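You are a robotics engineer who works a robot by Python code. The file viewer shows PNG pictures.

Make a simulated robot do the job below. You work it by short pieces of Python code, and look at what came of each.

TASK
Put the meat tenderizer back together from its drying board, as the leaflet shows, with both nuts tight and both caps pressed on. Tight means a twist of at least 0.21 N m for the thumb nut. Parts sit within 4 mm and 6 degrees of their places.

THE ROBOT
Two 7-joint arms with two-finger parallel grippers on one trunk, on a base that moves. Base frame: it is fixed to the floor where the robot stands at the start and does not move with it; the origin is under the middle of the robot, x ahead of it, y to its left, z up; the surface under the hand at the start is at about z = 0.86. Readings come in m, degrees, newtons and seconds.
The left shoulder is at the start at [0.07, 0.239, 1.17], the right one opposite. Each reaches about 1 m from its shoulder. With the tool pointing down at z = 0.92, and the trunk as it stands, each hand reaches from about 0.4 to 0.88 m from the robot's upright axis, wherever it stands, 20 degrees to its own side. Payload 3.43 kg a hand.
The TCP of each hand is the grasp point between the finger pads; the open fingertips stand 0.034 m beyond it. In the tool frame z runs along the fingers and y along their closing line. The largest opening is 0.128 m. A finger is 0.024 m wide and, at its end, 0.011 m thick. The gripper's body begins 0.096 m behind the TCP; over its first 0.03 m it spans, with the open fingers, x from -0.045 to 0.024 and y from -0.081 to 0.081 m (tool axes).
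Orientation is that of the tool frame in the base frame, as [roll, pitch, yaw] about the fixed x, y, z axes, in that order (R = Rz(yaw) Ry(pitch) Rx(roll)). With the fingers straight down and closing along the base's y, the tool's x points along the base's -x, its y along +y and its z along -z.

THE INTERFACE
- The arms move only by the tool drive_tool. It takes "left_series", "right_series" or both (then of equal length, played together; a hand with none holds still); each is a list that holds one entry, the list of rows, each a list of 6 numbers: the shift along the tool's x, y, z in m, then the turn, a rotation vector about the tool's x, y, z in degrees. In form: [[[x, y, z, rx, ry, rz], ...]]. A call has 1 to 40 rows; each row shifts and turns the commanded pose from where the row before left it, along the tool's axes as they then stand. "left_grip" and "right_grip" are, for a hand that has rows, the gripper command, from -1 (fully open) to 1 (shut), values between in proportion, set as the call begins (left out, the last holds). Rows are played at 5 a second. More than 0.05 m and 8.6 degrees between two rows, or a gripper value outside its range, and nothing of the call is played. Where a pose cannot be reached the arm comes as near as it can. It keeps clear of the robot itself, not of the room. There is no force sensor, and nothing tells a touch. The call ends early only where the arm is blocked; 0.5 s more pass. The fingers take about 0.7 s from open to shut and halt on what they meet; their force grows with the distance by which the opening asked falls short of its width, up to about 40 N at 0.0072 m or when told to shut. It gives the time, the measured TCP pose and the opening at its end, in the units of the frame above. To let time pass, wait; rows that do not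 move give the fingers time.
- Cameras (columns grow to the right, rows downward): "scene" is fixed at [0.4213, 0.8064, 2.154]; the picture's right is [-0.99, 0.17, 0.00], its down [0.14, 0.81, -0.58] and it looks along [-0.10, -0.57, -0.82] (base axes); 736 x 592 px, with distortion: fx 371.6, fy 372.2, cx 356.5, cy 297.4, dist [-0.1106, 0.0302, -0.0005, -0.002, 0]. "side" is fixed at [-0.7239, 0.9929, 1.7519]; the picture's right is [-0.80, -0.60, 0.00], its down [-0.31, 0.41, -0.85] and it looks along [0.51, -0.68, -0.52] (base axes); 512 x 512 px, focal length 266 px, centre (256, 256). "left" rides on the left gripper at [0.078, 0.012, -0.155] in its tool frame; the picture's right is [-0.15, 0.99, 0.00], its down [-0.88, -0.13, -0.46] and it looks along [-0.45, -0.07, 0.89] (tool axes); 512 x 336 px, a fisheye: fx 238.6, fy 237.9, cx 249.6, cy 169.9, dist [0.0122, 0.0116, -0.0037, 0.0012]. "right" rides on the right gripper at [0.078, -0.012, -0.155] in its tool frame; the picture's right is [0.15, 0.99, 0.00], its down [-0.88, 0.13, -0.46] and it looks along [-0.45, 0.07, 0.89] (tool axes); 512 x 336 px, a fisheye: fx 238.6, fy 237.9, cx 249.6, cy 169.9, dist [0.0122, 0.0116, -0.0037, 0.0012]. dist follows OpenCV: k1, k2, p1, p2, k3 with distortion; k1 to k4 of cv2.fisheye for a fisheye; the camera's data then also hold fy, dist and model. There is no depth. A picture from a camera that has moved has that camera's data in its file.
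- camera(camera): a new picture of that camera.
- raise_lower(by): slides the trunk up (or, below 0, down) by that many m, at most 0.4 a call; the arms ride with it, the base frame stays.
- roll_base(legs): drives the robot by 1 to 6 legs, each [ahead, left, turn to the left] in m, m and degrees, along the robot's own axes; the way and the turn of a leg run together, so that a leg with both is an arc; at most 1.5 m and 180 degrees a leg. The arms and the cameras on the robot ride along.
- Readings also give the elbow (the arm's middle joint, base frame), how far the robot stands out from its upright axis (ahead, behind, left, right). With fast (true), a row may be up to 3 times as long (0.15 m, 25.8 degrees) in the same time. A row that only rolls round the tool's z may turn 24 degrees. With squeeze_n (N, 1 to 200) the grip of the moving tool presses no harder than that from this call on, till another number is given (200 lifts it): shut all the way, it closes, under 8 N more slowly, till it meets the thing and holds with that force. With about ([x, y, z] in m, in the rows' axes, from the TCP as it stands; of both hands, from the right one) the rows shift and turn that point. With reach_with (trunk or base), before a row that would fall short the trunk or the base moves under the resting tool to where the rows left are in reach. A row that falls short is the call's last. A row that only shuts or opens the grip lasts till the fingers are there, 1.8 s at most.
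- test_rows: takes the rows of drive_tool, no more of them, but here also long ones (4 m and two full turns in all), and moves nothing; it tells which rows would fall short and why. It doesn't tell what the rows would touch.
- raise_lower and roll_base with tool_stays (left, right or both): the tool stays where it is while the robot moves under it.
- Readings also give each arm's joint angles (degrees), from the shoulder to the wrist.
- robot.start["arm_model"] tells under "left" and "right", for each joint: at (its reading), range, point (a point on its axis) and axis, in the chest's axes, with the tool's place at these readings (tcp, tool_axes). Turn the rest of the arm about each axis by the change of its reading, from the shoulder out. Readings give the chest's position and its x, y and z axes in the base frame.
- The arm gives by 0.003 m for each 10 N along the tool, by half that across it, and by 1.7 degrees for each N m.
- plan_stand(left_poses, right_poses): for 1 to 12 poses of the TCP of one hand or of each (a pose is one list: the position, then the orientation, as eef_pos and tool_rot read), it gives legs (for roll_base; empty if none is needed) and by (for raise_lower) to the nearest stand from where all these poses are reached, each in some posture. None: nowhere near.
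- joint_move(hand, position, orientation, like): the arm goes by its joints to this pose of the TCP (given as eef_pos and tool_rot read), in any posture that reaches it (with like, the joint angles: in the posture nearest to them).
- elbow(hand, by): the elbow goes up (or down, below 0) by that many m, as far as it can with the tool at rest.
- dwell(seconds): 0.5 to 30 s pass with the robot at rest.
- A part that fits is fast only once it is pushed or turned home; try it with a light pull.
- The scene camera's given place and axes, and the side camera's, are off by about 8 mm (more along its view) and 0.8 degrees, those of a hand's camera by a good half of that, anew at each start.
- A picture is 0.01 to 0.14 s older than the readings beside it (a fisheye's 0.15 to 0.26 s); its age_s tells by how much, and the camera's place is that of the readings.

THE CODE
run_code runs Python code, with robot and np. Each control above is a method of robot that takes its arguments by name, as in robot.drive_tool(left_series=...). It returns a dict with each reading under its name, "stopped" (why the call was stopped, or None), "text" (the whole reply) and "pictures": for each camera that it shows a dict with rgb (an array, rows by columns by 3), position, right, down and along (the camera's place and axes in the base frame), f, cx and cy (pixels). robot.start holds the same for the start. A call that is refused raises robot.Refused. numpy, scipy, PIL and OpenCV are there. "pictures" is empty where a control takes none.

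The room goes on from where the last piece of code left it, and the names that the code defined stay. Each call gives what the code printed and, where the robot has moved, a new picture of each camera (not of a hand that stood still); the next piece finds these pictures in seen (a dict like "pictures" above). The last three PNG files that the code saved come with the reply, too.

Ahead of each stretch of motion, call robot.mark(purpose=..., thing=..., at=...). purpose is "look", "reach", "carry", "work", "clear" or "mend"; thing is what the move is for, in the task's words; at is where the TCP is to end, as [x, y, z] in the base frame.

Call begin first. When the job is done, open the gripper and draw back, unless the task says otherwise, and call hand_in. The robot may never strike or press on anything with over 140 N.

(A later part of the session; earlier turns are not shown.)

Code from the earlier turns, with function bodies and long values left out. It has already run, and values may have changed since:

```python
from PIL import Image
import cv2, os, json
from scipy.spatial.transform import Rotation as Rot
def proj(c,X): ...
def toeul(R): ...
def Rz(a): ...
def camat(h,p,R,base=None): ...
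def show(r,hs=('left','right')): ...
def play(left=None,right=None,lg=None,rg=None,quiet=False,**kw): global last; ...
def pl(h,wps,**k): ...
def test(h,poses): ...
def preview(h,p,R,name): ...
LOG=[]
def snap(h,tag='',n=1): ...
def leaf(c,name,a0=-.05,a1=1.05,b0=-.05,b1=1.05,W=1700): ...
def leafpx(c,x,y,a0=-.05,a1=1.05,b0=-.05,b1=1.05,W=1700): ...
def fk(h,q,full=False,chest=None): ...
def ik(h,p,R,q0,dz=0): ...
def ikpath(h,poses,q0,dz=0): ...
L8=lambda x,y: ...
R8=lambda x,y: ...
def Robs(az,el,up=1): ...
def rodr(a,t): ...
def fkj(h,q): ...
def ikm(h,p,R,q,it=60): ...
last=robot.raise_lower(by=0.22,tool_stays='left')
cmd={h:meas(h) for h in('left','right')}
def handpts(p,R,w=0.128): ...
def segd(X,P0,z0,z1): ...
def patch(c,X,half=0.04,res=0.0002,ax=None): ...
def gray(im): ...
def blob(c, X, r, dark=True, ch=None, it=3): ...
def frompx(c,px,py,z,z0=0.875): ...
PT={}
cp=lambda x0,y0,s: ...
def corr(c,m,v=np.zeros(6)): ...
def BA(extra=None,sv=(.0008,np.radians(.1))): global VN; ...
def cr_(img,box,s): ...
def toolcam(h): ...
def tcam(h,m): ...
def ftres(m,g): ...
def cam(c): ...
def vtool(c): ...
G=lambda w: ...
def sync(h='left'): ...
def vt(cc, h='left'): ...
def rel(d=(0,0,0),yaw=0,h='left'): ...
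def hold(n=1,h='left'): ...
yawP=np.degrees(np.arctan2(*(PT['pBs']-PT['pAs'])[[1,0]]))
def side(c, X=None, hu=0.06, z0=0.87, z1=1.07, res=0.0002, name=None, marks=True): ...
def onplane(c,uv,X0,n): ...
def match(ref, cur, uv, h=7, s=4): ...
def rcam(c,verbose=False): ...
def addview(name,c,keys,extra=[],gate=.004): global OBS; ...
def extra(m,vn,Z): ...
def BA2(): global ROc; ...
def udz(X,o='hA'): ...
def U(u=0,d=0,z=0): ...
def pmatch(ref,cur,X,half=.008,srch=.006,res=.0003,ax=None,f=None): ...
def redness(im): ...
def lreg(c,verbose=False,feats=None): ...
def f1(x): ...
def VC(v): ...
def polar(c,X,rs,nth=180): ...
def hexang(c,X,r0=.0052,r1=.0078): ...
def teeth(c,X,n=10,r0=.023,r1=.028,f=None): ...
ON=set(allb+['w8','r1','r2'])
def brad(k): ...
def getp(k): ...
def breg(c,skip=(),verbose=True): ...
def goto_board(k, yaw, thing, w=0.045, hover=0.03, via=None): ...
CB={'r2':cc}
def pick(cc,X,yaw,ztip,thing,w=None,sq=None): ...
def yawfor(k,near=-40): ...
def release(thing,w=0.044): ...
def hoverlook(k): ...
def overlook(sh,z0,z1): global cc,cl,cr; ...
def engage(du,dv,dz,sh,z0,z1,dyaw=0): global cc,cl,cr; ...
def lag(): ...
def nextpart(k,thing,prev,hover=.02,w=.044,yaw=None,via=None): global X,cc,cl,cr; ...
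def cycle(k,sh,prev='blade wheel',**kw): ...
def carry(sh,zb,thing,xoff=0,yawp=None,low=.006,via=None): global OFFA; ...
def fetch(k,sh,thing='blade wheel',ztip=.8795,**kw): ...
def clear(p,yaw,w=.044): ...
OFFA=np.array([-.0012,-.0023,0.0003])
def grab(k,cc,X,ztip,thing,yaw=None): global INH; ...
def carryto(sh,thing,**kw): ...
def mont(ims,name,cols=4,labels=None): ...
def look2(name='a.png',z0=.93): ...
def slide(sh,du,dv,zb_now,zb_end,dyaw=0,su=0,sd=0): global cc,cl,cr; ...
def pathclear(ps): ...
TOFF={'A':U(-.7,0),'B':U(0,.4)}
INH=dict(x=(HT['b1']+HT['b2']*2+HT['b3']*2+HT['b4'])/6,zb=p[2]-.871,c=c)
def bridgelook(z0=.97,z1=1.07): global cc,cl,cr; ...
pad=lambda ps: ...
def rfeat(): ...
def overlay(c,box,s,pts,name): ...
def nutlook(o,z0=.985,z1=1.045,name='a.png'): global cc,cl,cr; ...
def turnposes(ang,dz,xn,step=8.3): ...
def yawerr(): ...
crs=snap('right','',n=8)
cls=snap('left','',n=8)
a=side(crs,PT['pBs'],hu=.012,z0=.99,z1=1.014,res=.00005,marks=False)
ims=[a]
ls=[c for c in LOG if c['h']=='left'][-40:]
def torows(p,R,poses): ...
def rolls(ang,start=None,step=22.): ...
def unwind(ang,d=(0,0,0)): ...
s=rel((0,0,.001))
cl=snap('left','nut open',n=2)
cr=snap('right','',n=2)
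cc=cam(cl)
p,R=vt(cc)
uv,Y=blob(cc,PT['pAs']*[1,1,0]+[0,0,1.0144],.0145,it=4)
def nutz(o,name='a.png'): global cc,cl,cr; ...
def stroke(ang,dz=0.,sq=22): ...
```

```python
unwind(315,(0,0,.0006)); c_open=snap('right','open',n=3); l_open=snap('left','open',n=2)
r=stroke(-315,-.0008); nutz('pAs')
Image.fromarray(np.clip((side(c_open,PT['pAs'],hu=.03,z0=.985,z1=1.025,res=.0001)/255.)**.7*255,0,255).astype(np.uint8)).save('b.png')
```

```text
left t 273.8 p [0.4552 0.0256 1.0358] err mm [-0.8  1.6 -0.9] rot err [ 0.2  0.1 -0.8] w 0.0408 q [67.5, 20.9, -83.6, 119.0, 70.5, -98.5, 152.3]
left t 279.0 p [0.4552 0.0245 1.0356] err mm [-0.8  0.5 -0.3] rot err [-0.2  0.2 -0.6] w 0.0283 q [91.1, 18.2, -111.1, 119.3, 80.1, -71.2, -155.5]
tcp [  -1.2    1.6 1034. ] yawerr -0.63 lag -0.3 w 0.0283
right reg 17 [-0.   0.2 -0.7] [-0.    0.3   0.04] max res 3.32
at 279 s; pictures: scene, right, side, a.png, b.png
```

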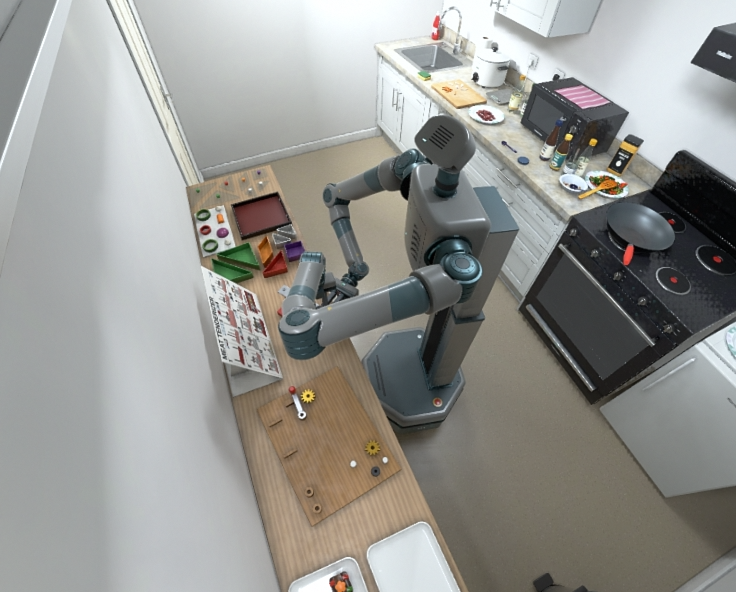

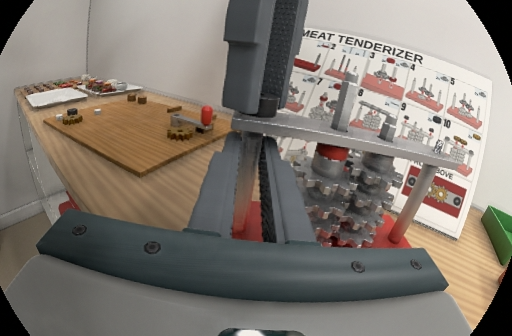

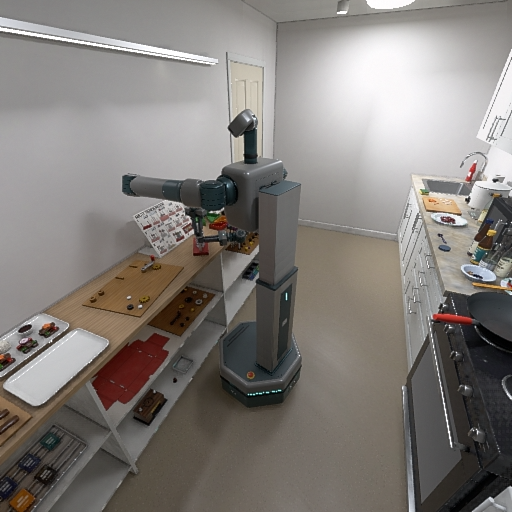

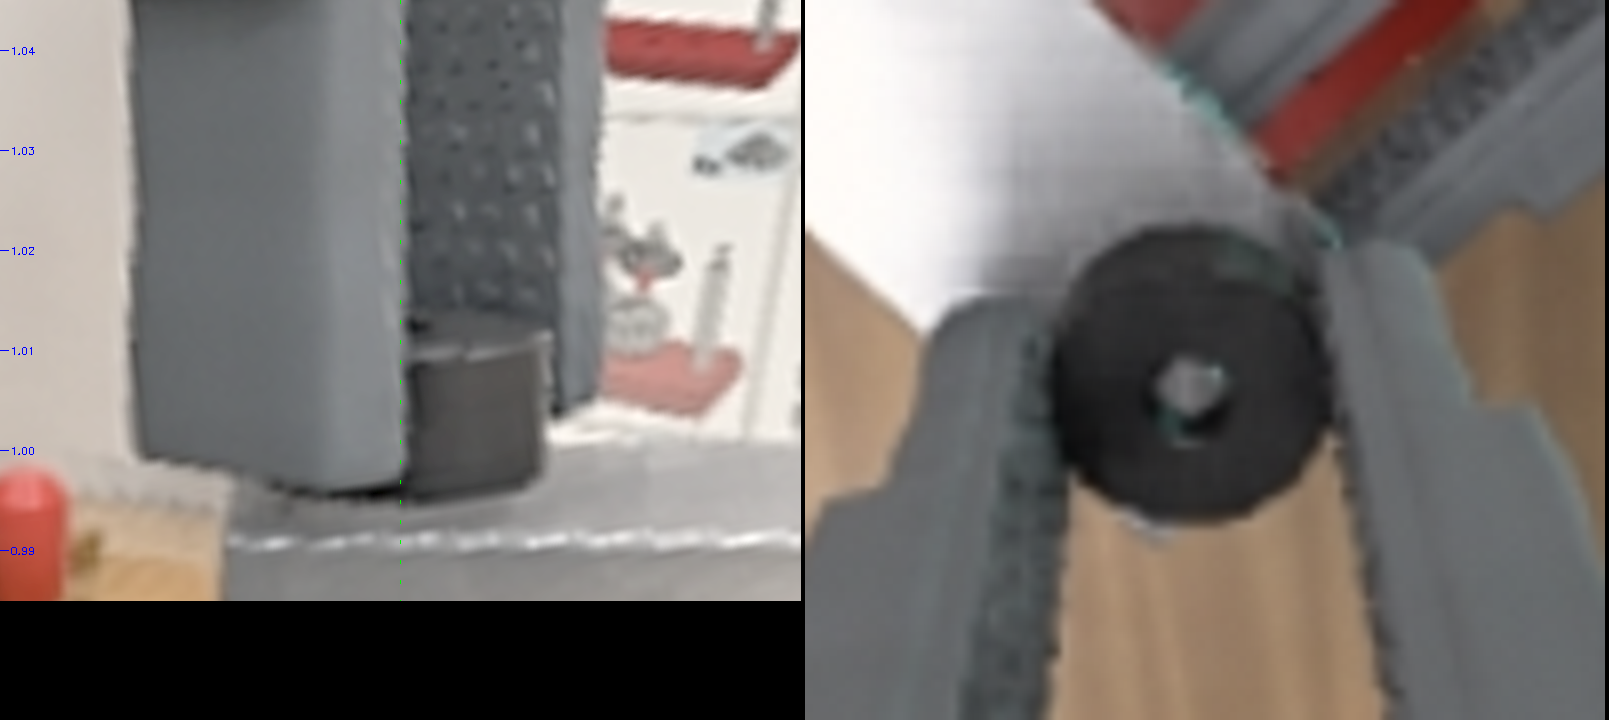

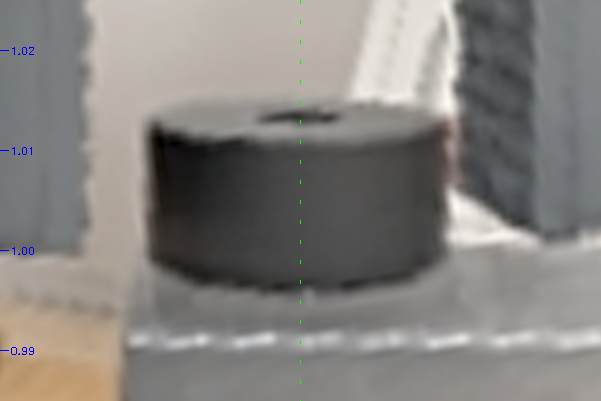

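```python
def openview(o):
    global c_open,l_open
    c_open=snap('right','open',n=3); l_open=snap('left','open',n=2)
    Image.fromarray(np.clip((side(c_open,PT[o],hu=.03,z0=.985,z1=1.025,res=.0001)/255.)**.7*255,0,255).astype(np.uint8)).save('b.png')
unwind(315,(0,0,.0008)); openview('pAs')
r=stroke(-315,-.0008); nutz('pAs')
```

```text
left t 283.4 p [0.4544 0.0256 1.0352] err mm [-1.6  1.6 -1.5] rot err [ 0.  -0.1 -0.2] w 0.0405 q [67.8, 21.0, -84.4, 119.1, 70.3, -97.7, 152.9]
left t 288.5 p [0.4536 0.025  1.0336] err mm [-2.4  1.  -2.3] rot err [-0.1  0.1 -0.5] w 0.0288 q [91.0, 18.1, -111.2, 119.1, 80.2, -71.2, -155.6]
tcp [  -1.     3.4 1032.9] yawerr -0.53 lag -2.3 w 0.0288
right reg 17 [ 0.1  0.2 -0.7] [0.   0.26 0.03] max res 3.24
at 289 s; pictures: scene, side, b.png, a.png
```

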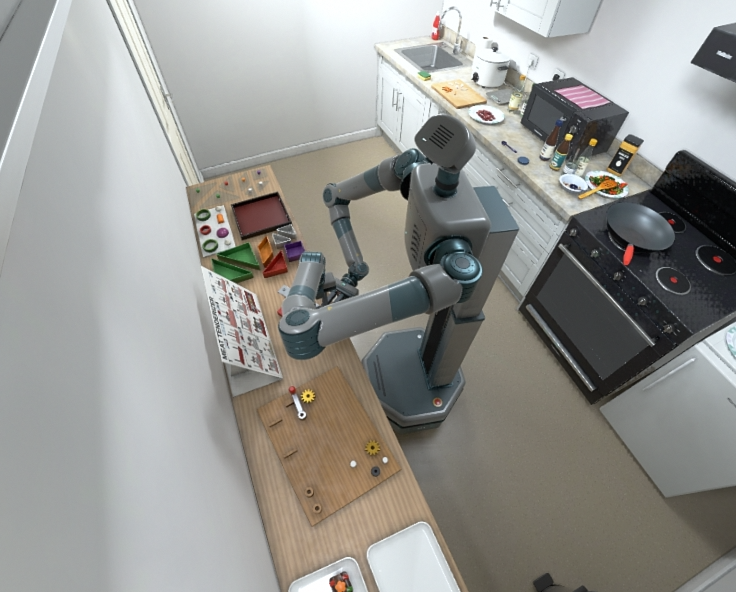

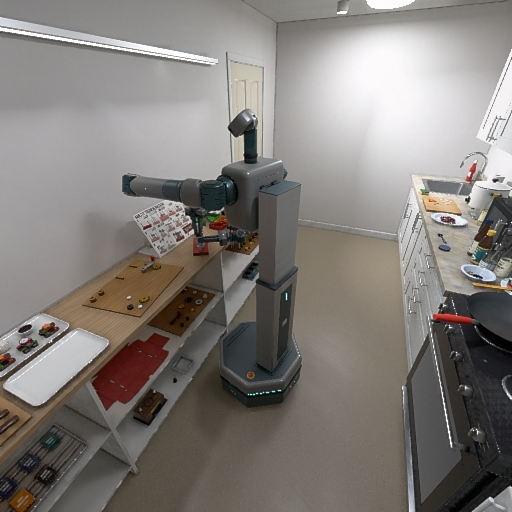

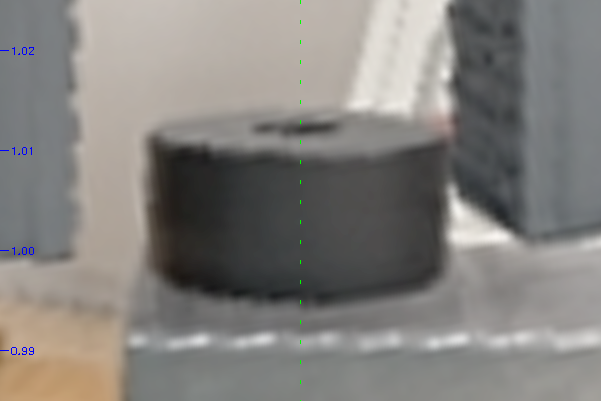

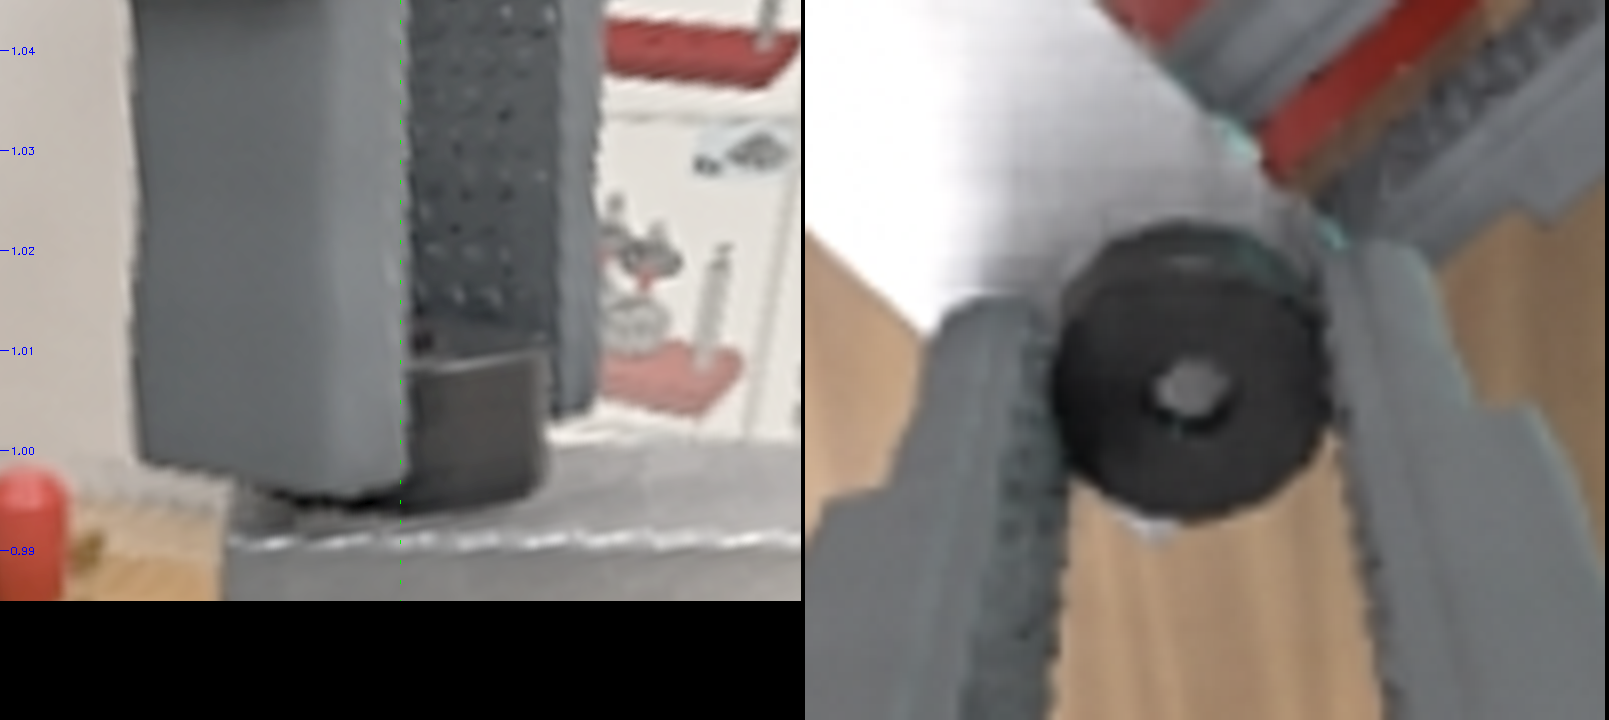

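```python
unwind(315,(0,0,.0008)); openview('pAs')
ops=[c for c in LOG if c['h']=='right' and c['tag']=='open']
ims=[np.clip((side(c,PT['pAs'],hu=.022,z0=.985,z1=1.02,res=.00007)/255.)**.6*255,0,255).astype(np.uint8) for c in ops[-3:]]
Image.fromarray(np.hstack(ims)).save('b.png')
```

```text
left t 292.9 p [0.4535 0.0245 1.0356] err mm [-2.5  0.5 -1.1] rot err [ 0.2 -0.2 -0.5] w 0.0414 q [68.3, 20.9, -84.6, 119.4, 70.6, -97.6, 153.1]
at 293 s; pictures: scene, left, side, b.png
```

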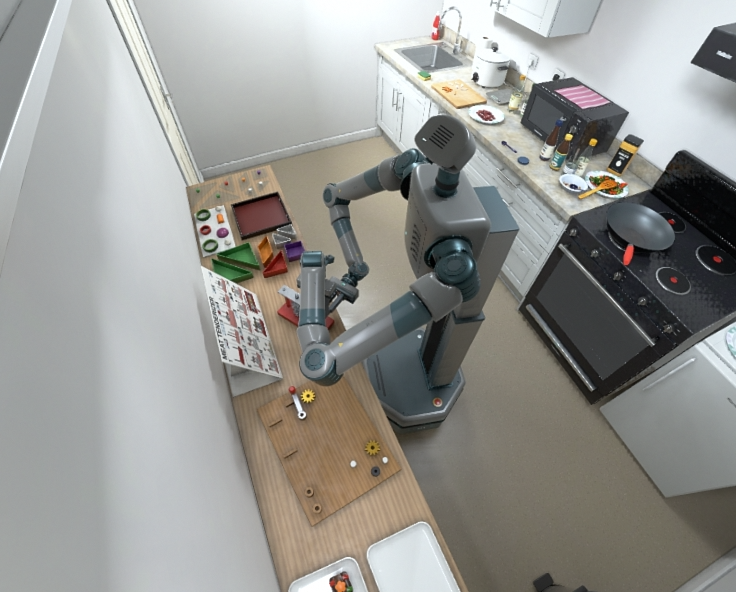

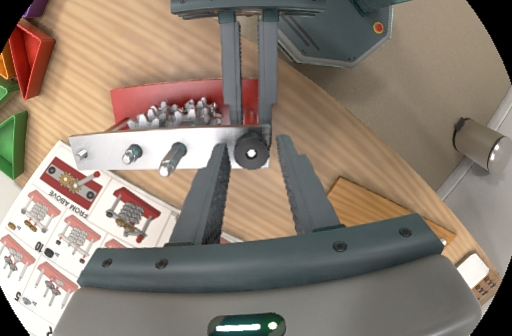

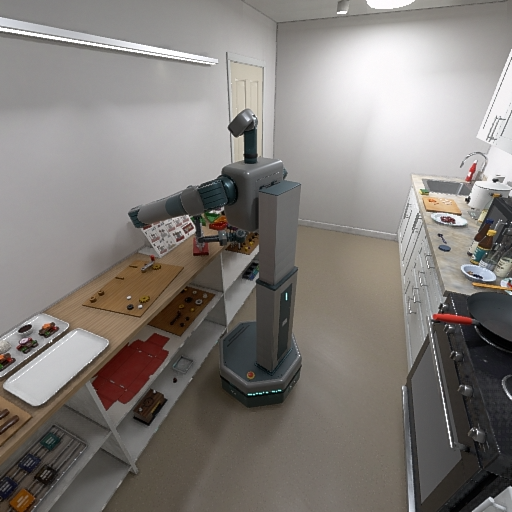

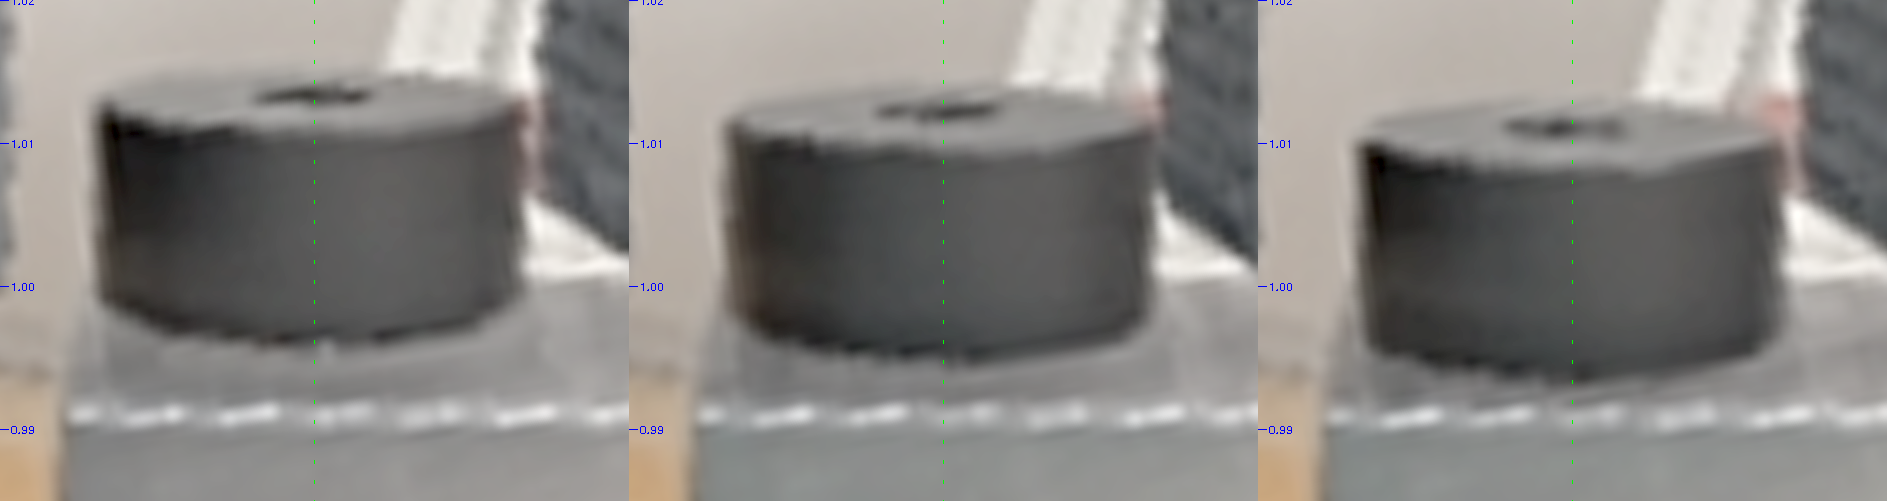

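```python
r=stroke(-230,-.0008); print('yawerr',round(yawerr(),2))
if yawerr()<-0.1:
    r=play(left=rolls(-85)); print('yawerr',round(yawerr(),2))
nutz('pAs')
```

```text
left t 297.1 p [0.456  0.0239 1.0351] err mm [-0.  -0.1 -0.8] rot err [-0.3 -0.2  0.2] w 0.0273 q [86.4, 19.7, -105.4, 119.3, 78.1, -77.0, -70.9]
yawerr 0.17
tcp [   1.4    2.4 1036. ] yawerr 0.17 lag -0.8 w 0.0273
at 297 s; pictures: scene, left, side, a.png
```

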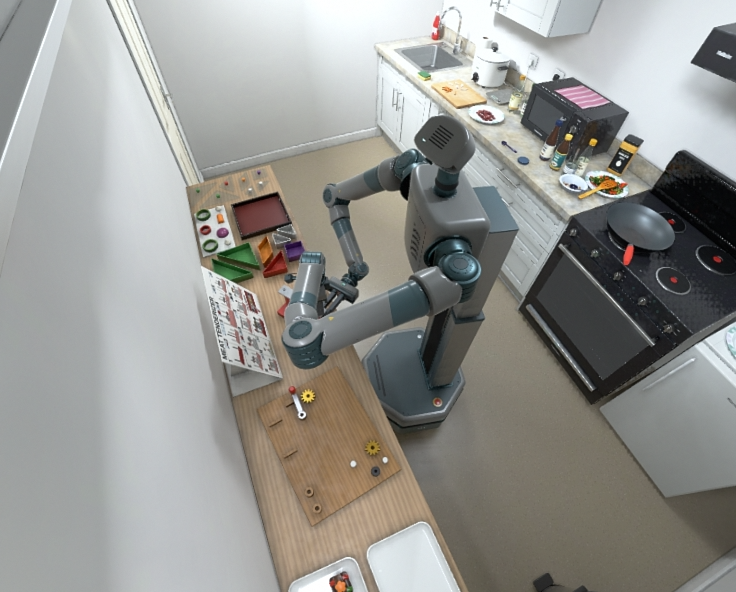

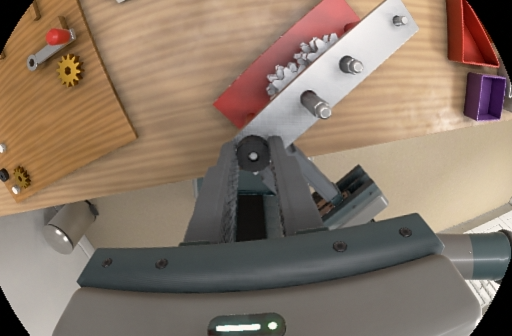

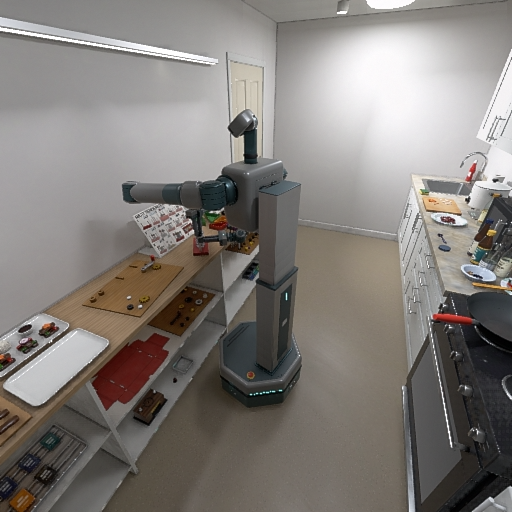

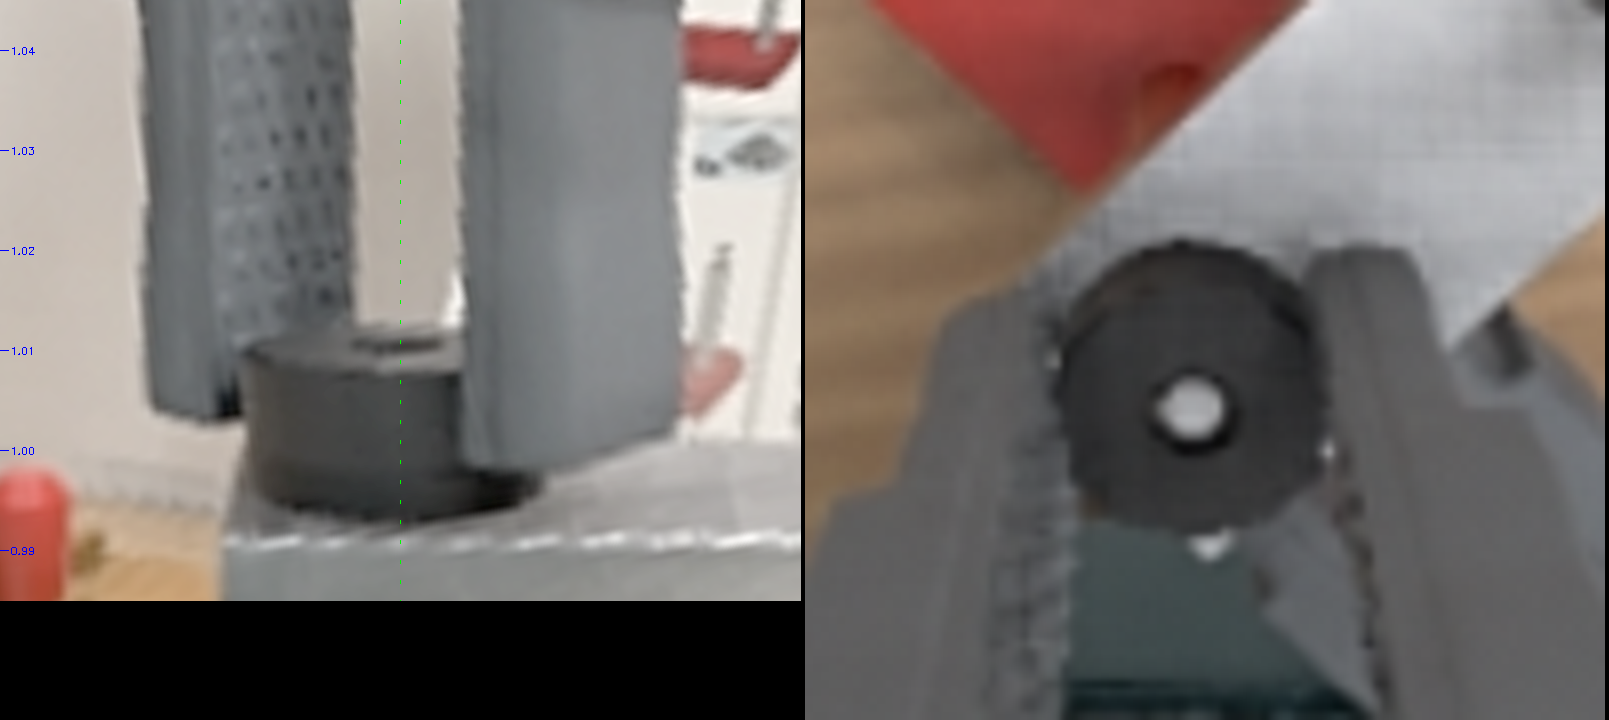

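```python
r=play(left=rolls(-16,step=8),squeeze_n=30,lg=1); print('yawerr',round(yawerr(),2))
nutz('pAs')
```

```text
left t 298.2 p [0.4559 0.0235 1.035 ] err mm [-0.1 -0.5 -0.9] rot err [-0.4 -0.4  0.2] w 0.0268 q [87.2, 19.4, -106.3, 119.4, 78.3, -76.1, -86.5]
yawerr 0.17
tcp [   1.9    2.  1035.3] yawerr 0.17 lag -0.9 w 0.0268
right reg 15 [ 0.3  0.1 -0.7] [0.01 0.22 0.02] max res 0.56
at 298 s; pictures: scene, left, side, a.png
```

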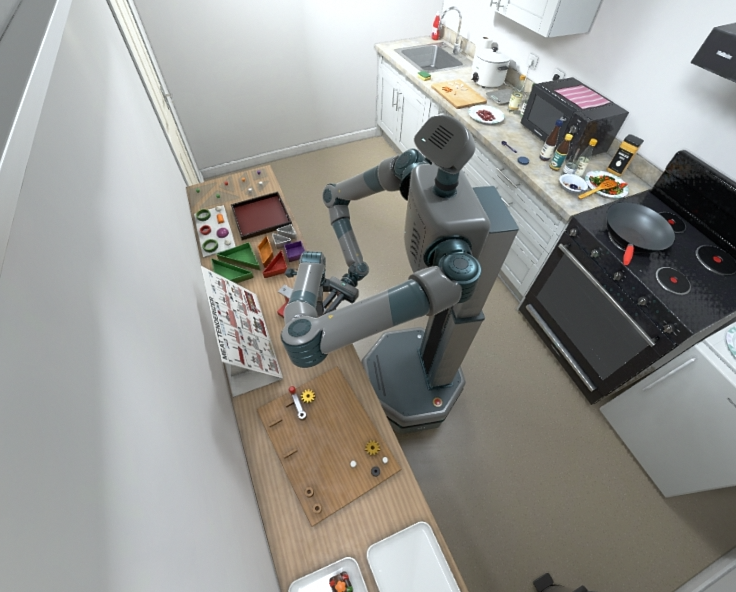

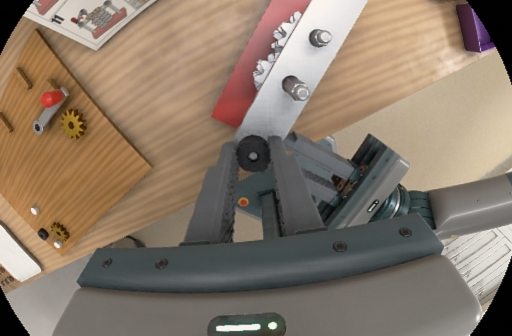

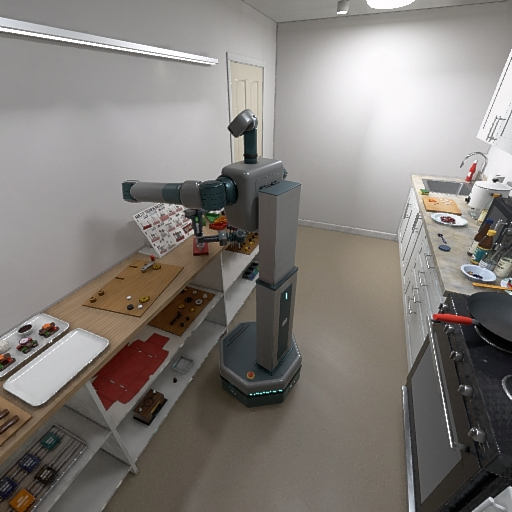

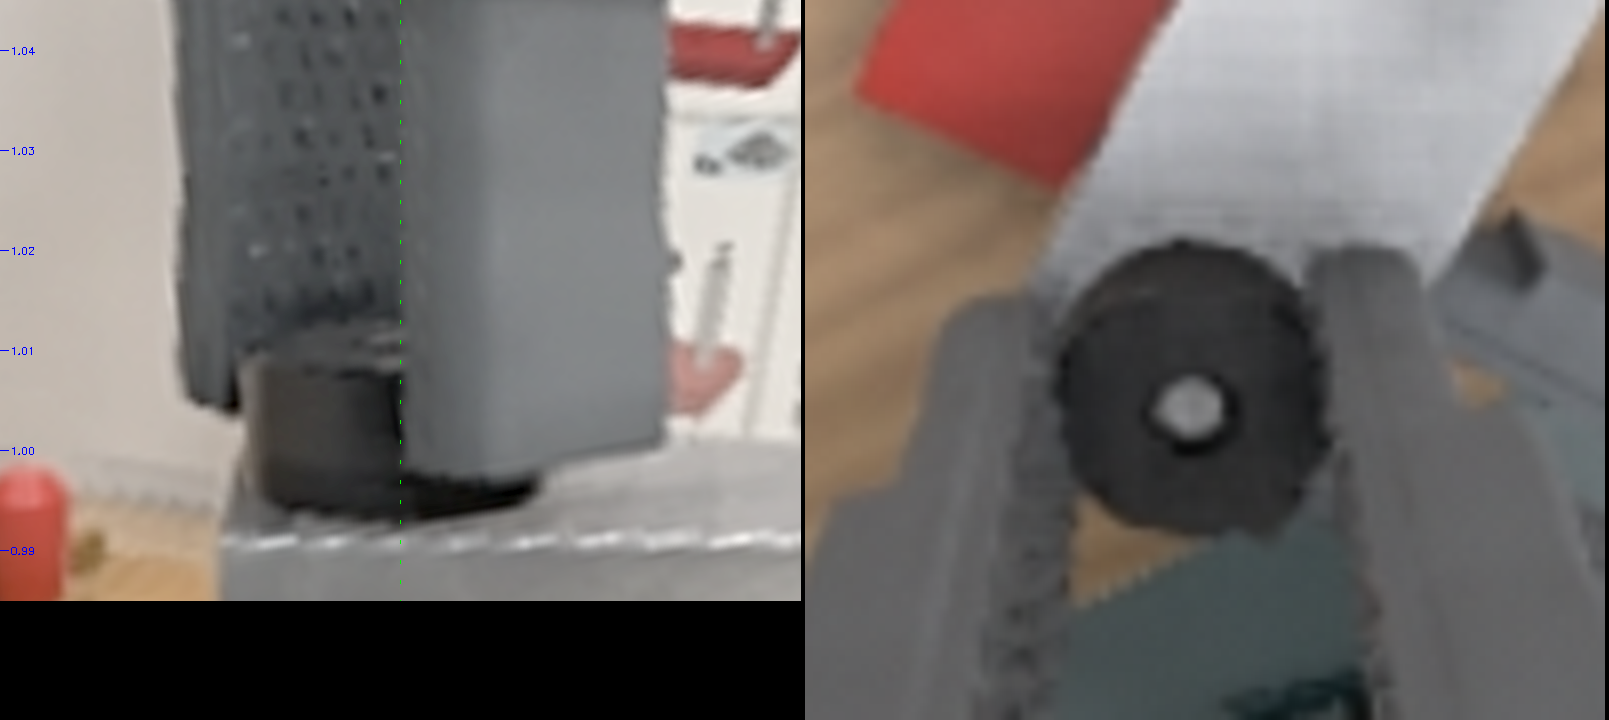

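```python
robot.mark(purpose='clear',thing='thumb nut',at=[*cmd['left'][0][:2],1.105])
r=play(left=[rel((0,0,0.0002)),rel((0,0,0.001))],right=hold(1,'right'),lg=G(.046),rg=G(.029),squeeze_n=200); print('yawerr',round(yawerr(),2))
openview('pAs'); print(ON, getp('n2'))
for yw in(-60,-40,-20):
    ps=goto_board('n2',yw,'thumb nut',hover=.02); print(yw,len(ps),pathclear(ps)); test('left',ps)
```

```text
left t 300.1 p [0.4545 0.0254 1.0343] err mm [-1.5  1.4 -2.6] rot err [-0.2 -0.1 -0.7] w 0.046 q [87.2, 19.4, -106.4, 119.1, 78.7, -76.1, -87.7]
right t 300.1 p [0.438  0.0053 0.9653] err mm [-0.4 -1.5  1.9] rot err [0.3 0.  0.2] w 0.0296 q [46.2, 35.5, -117.3, 114.6, -76.2, -57.5, -62.3]
yawerr -0.73
right reg 14 [-0.5 -0.2 -0.8] [0.01 0.17 0.07] max res 1.81
{'n2', 'g2', 'k1', 'g1'} [0.3395 0.5907 0.8853]
-60 23 0.216
every row is in reach
-40 26 0.216
every row is in reach
-20 29 0.216
every row is in reach
at 300 s; pictures: scene, right, left, side, b.png
```

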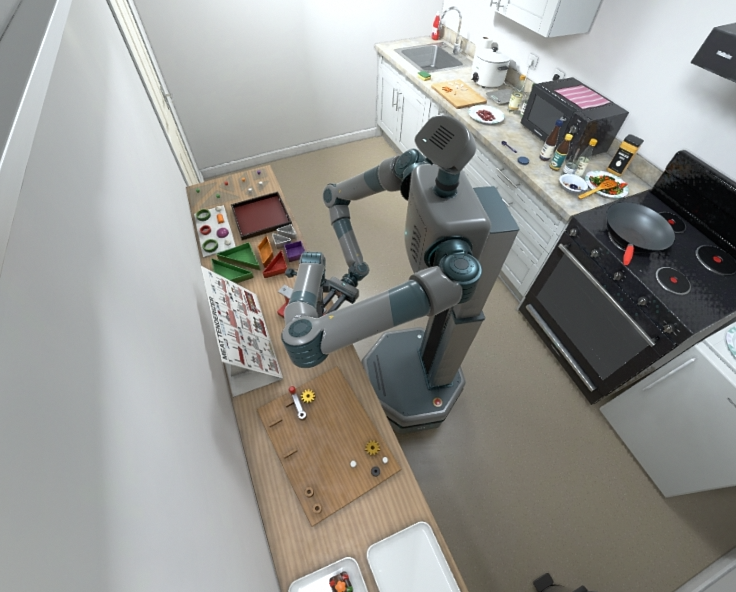

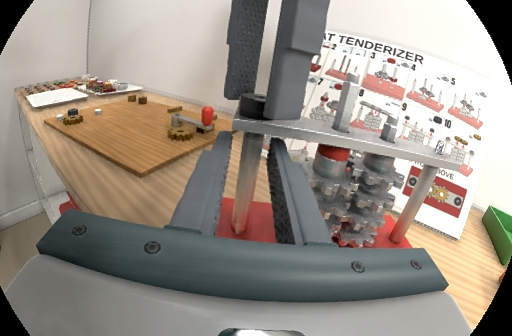

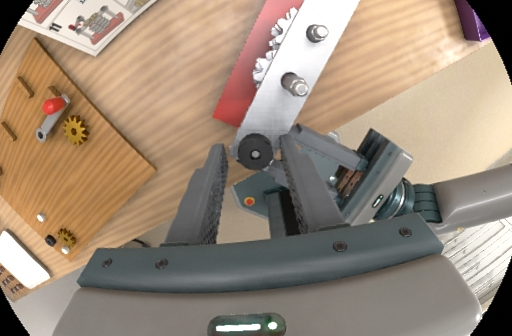

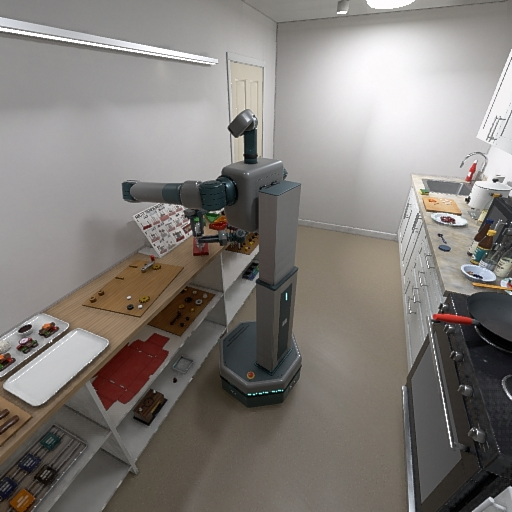

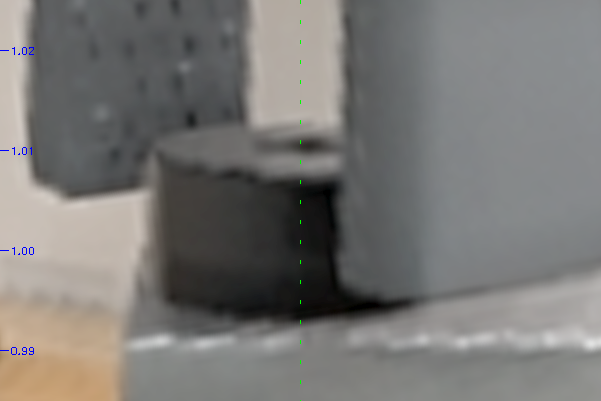

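```python
ps=goto_board('n2',-50,'thumb nut',hover=.02)
play(left=ps)
cl,cc,X=hoverlook('n2')
mont([cv2.resize(cl['rgb'],None,fx=2,fy=2,interpolation=cv2.INTER_CUBIC),patch(cc,X,.035,.0001)],'a.png'); print(X)
```

```text
left t 306.4 p [0.3417 0.5924 0.9371] err mm [ 4.7  2.2 -3.7] rot err [-0.4 -0.  -0.4] w 0.046 q [72.2, 92.6, -109.8, 111.2, 75.5, -54.8, -27.4]
board reg 2 [-1.1 -2.8  1.5] [ 0.03 -0.03 -0.12] res {'k1': 0.0, 'n2': 0.0}
seen-cmd [ 3.8  1.5 -5.1] part moved [-0.  0.  0.] hex [20.6, 0.1] teeth  None
[0.3395 0.5907 0.8853]
at 306 s; pictures: scene, right, left, side, a.png
```

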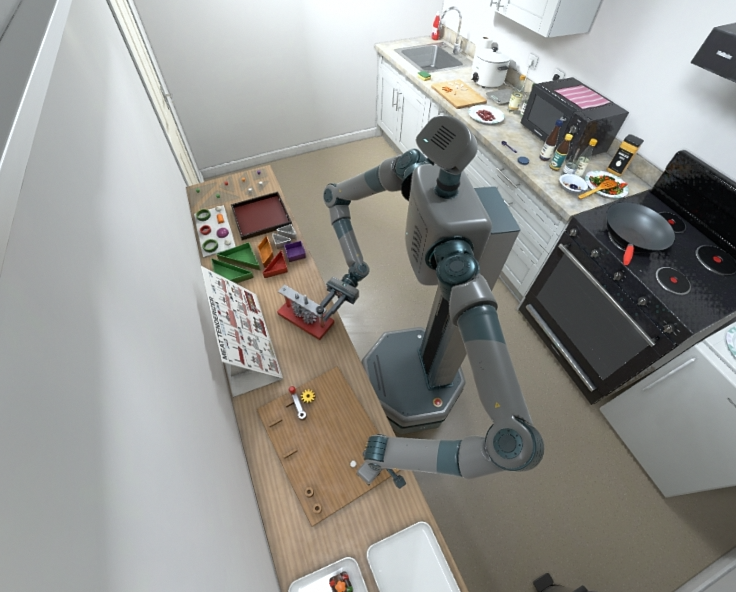

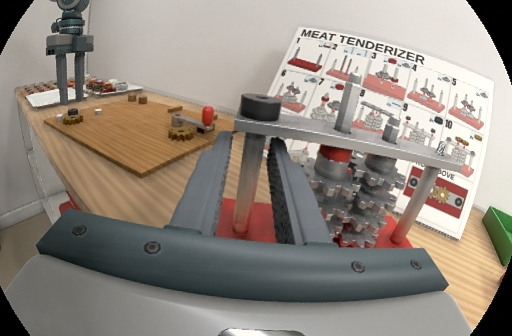

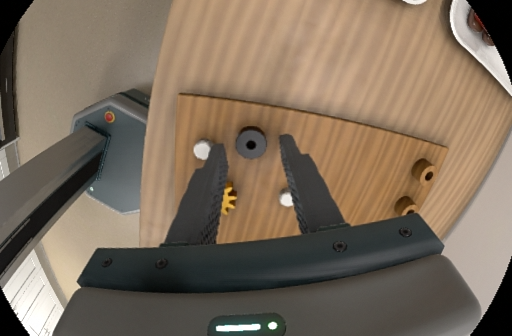

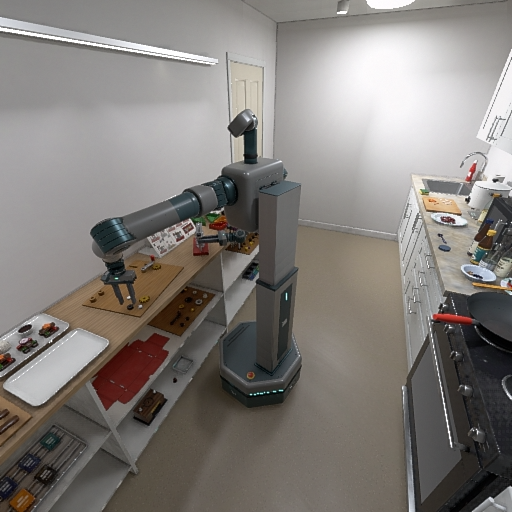

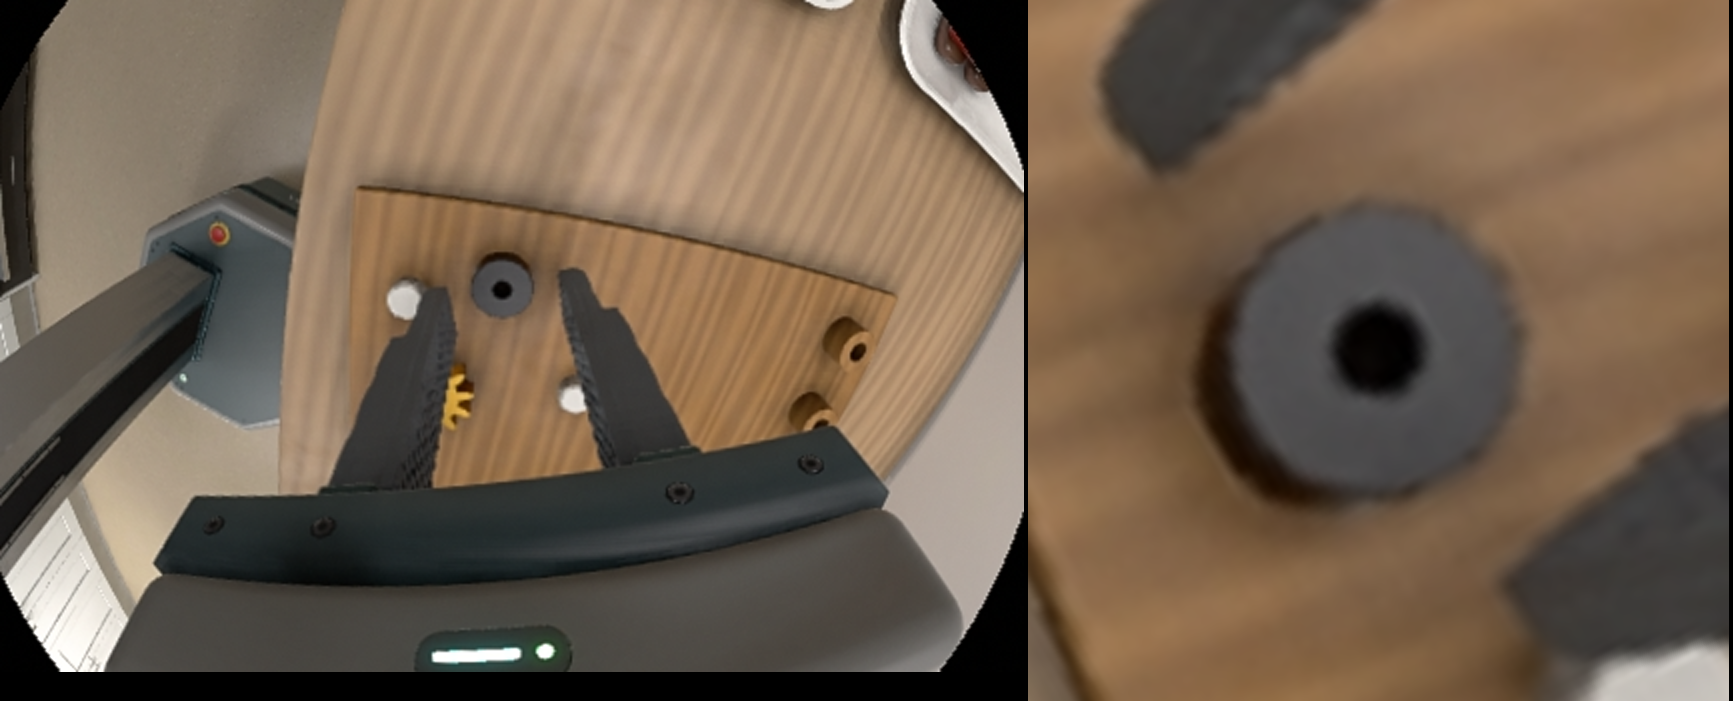

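```python
CB['n2']=cc
def grab(k,cc,X,ztip,thing,yaw=None,w=None,**kw):
    global INH
    c=pick(cc,X,yawfor(k) if yaw is None else yaw,ztip,thing,w=w)
    r=play(left=hold(1),lg=1,**kw); ON.discard(k)
    c=snap('left','holding '+k,n=2); cc=breg(c,verbose=False); p,R=vt(cc)
    uv,Y=blob(cc,X,brad(k),ch=0 if k[0]=='r' else None,it=4); x=R.T@(Y-p); h=hexang(cc,Y)[0]
    yaw=np.degrees(np.arctan2(-R[1,0],-R[0,0])); dh=(h-yaw+30)%60-30
    print('in hand',np.round(x*1e3,1),'hex off',round(dh,1),'tcp z',round(p[2],4))
    INH=dict(x=x,zb=p[2]-.871,c=c,cc=cc,dh=dh); return c
c=grab('n2',cc,X,.8745,'thumb nut',yaw=-35,w=.040)
mont([cv2.resize(c['rgb'],None,fx=2,fy=2,interpolation=cv2.INTER_CUBIC),cr_(c['rgb'],(205,105,305,195),8)],'a.png')
for yw in (yawP+90,yawP+80):
    ps=carry('pBs',INH['zb'],'thumb nut',xoff=INH['x'][0],yawp=yw,low=.007); print(len(ps),pathclear(ps)); test('left',ps)
print(TOFF,OFFA)
```

```text
move [ -1.3  -1.  -27.2] turn 15.2
left t 308.3 p [0.3388 0.5911 0.9114] err mm [ 3.1  1.9 -2.2] rot err [-0.2  0.1 -0.3] w 0.0266 q [69.1, 90.3, -111.1, 109.1, 74.0, -50.7, -10.7]
board reg failed
in hand [-1.   0.2 24.6] hex off 14.4 tcp z 0.9099
26 0.106
every row is in reach
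25 0.109
every row is in reach
{'A': array([-0.0005,  0.0005,  0.    ]), 'B': array([0.0003, 0.0003, 0.    ]), 'mid': array([-0.0004, -0.    ,  0.    ])} [-0.0012 -0.0023  0.0003]
at 308 s; pictures: scene, right, left, side, a.png
```

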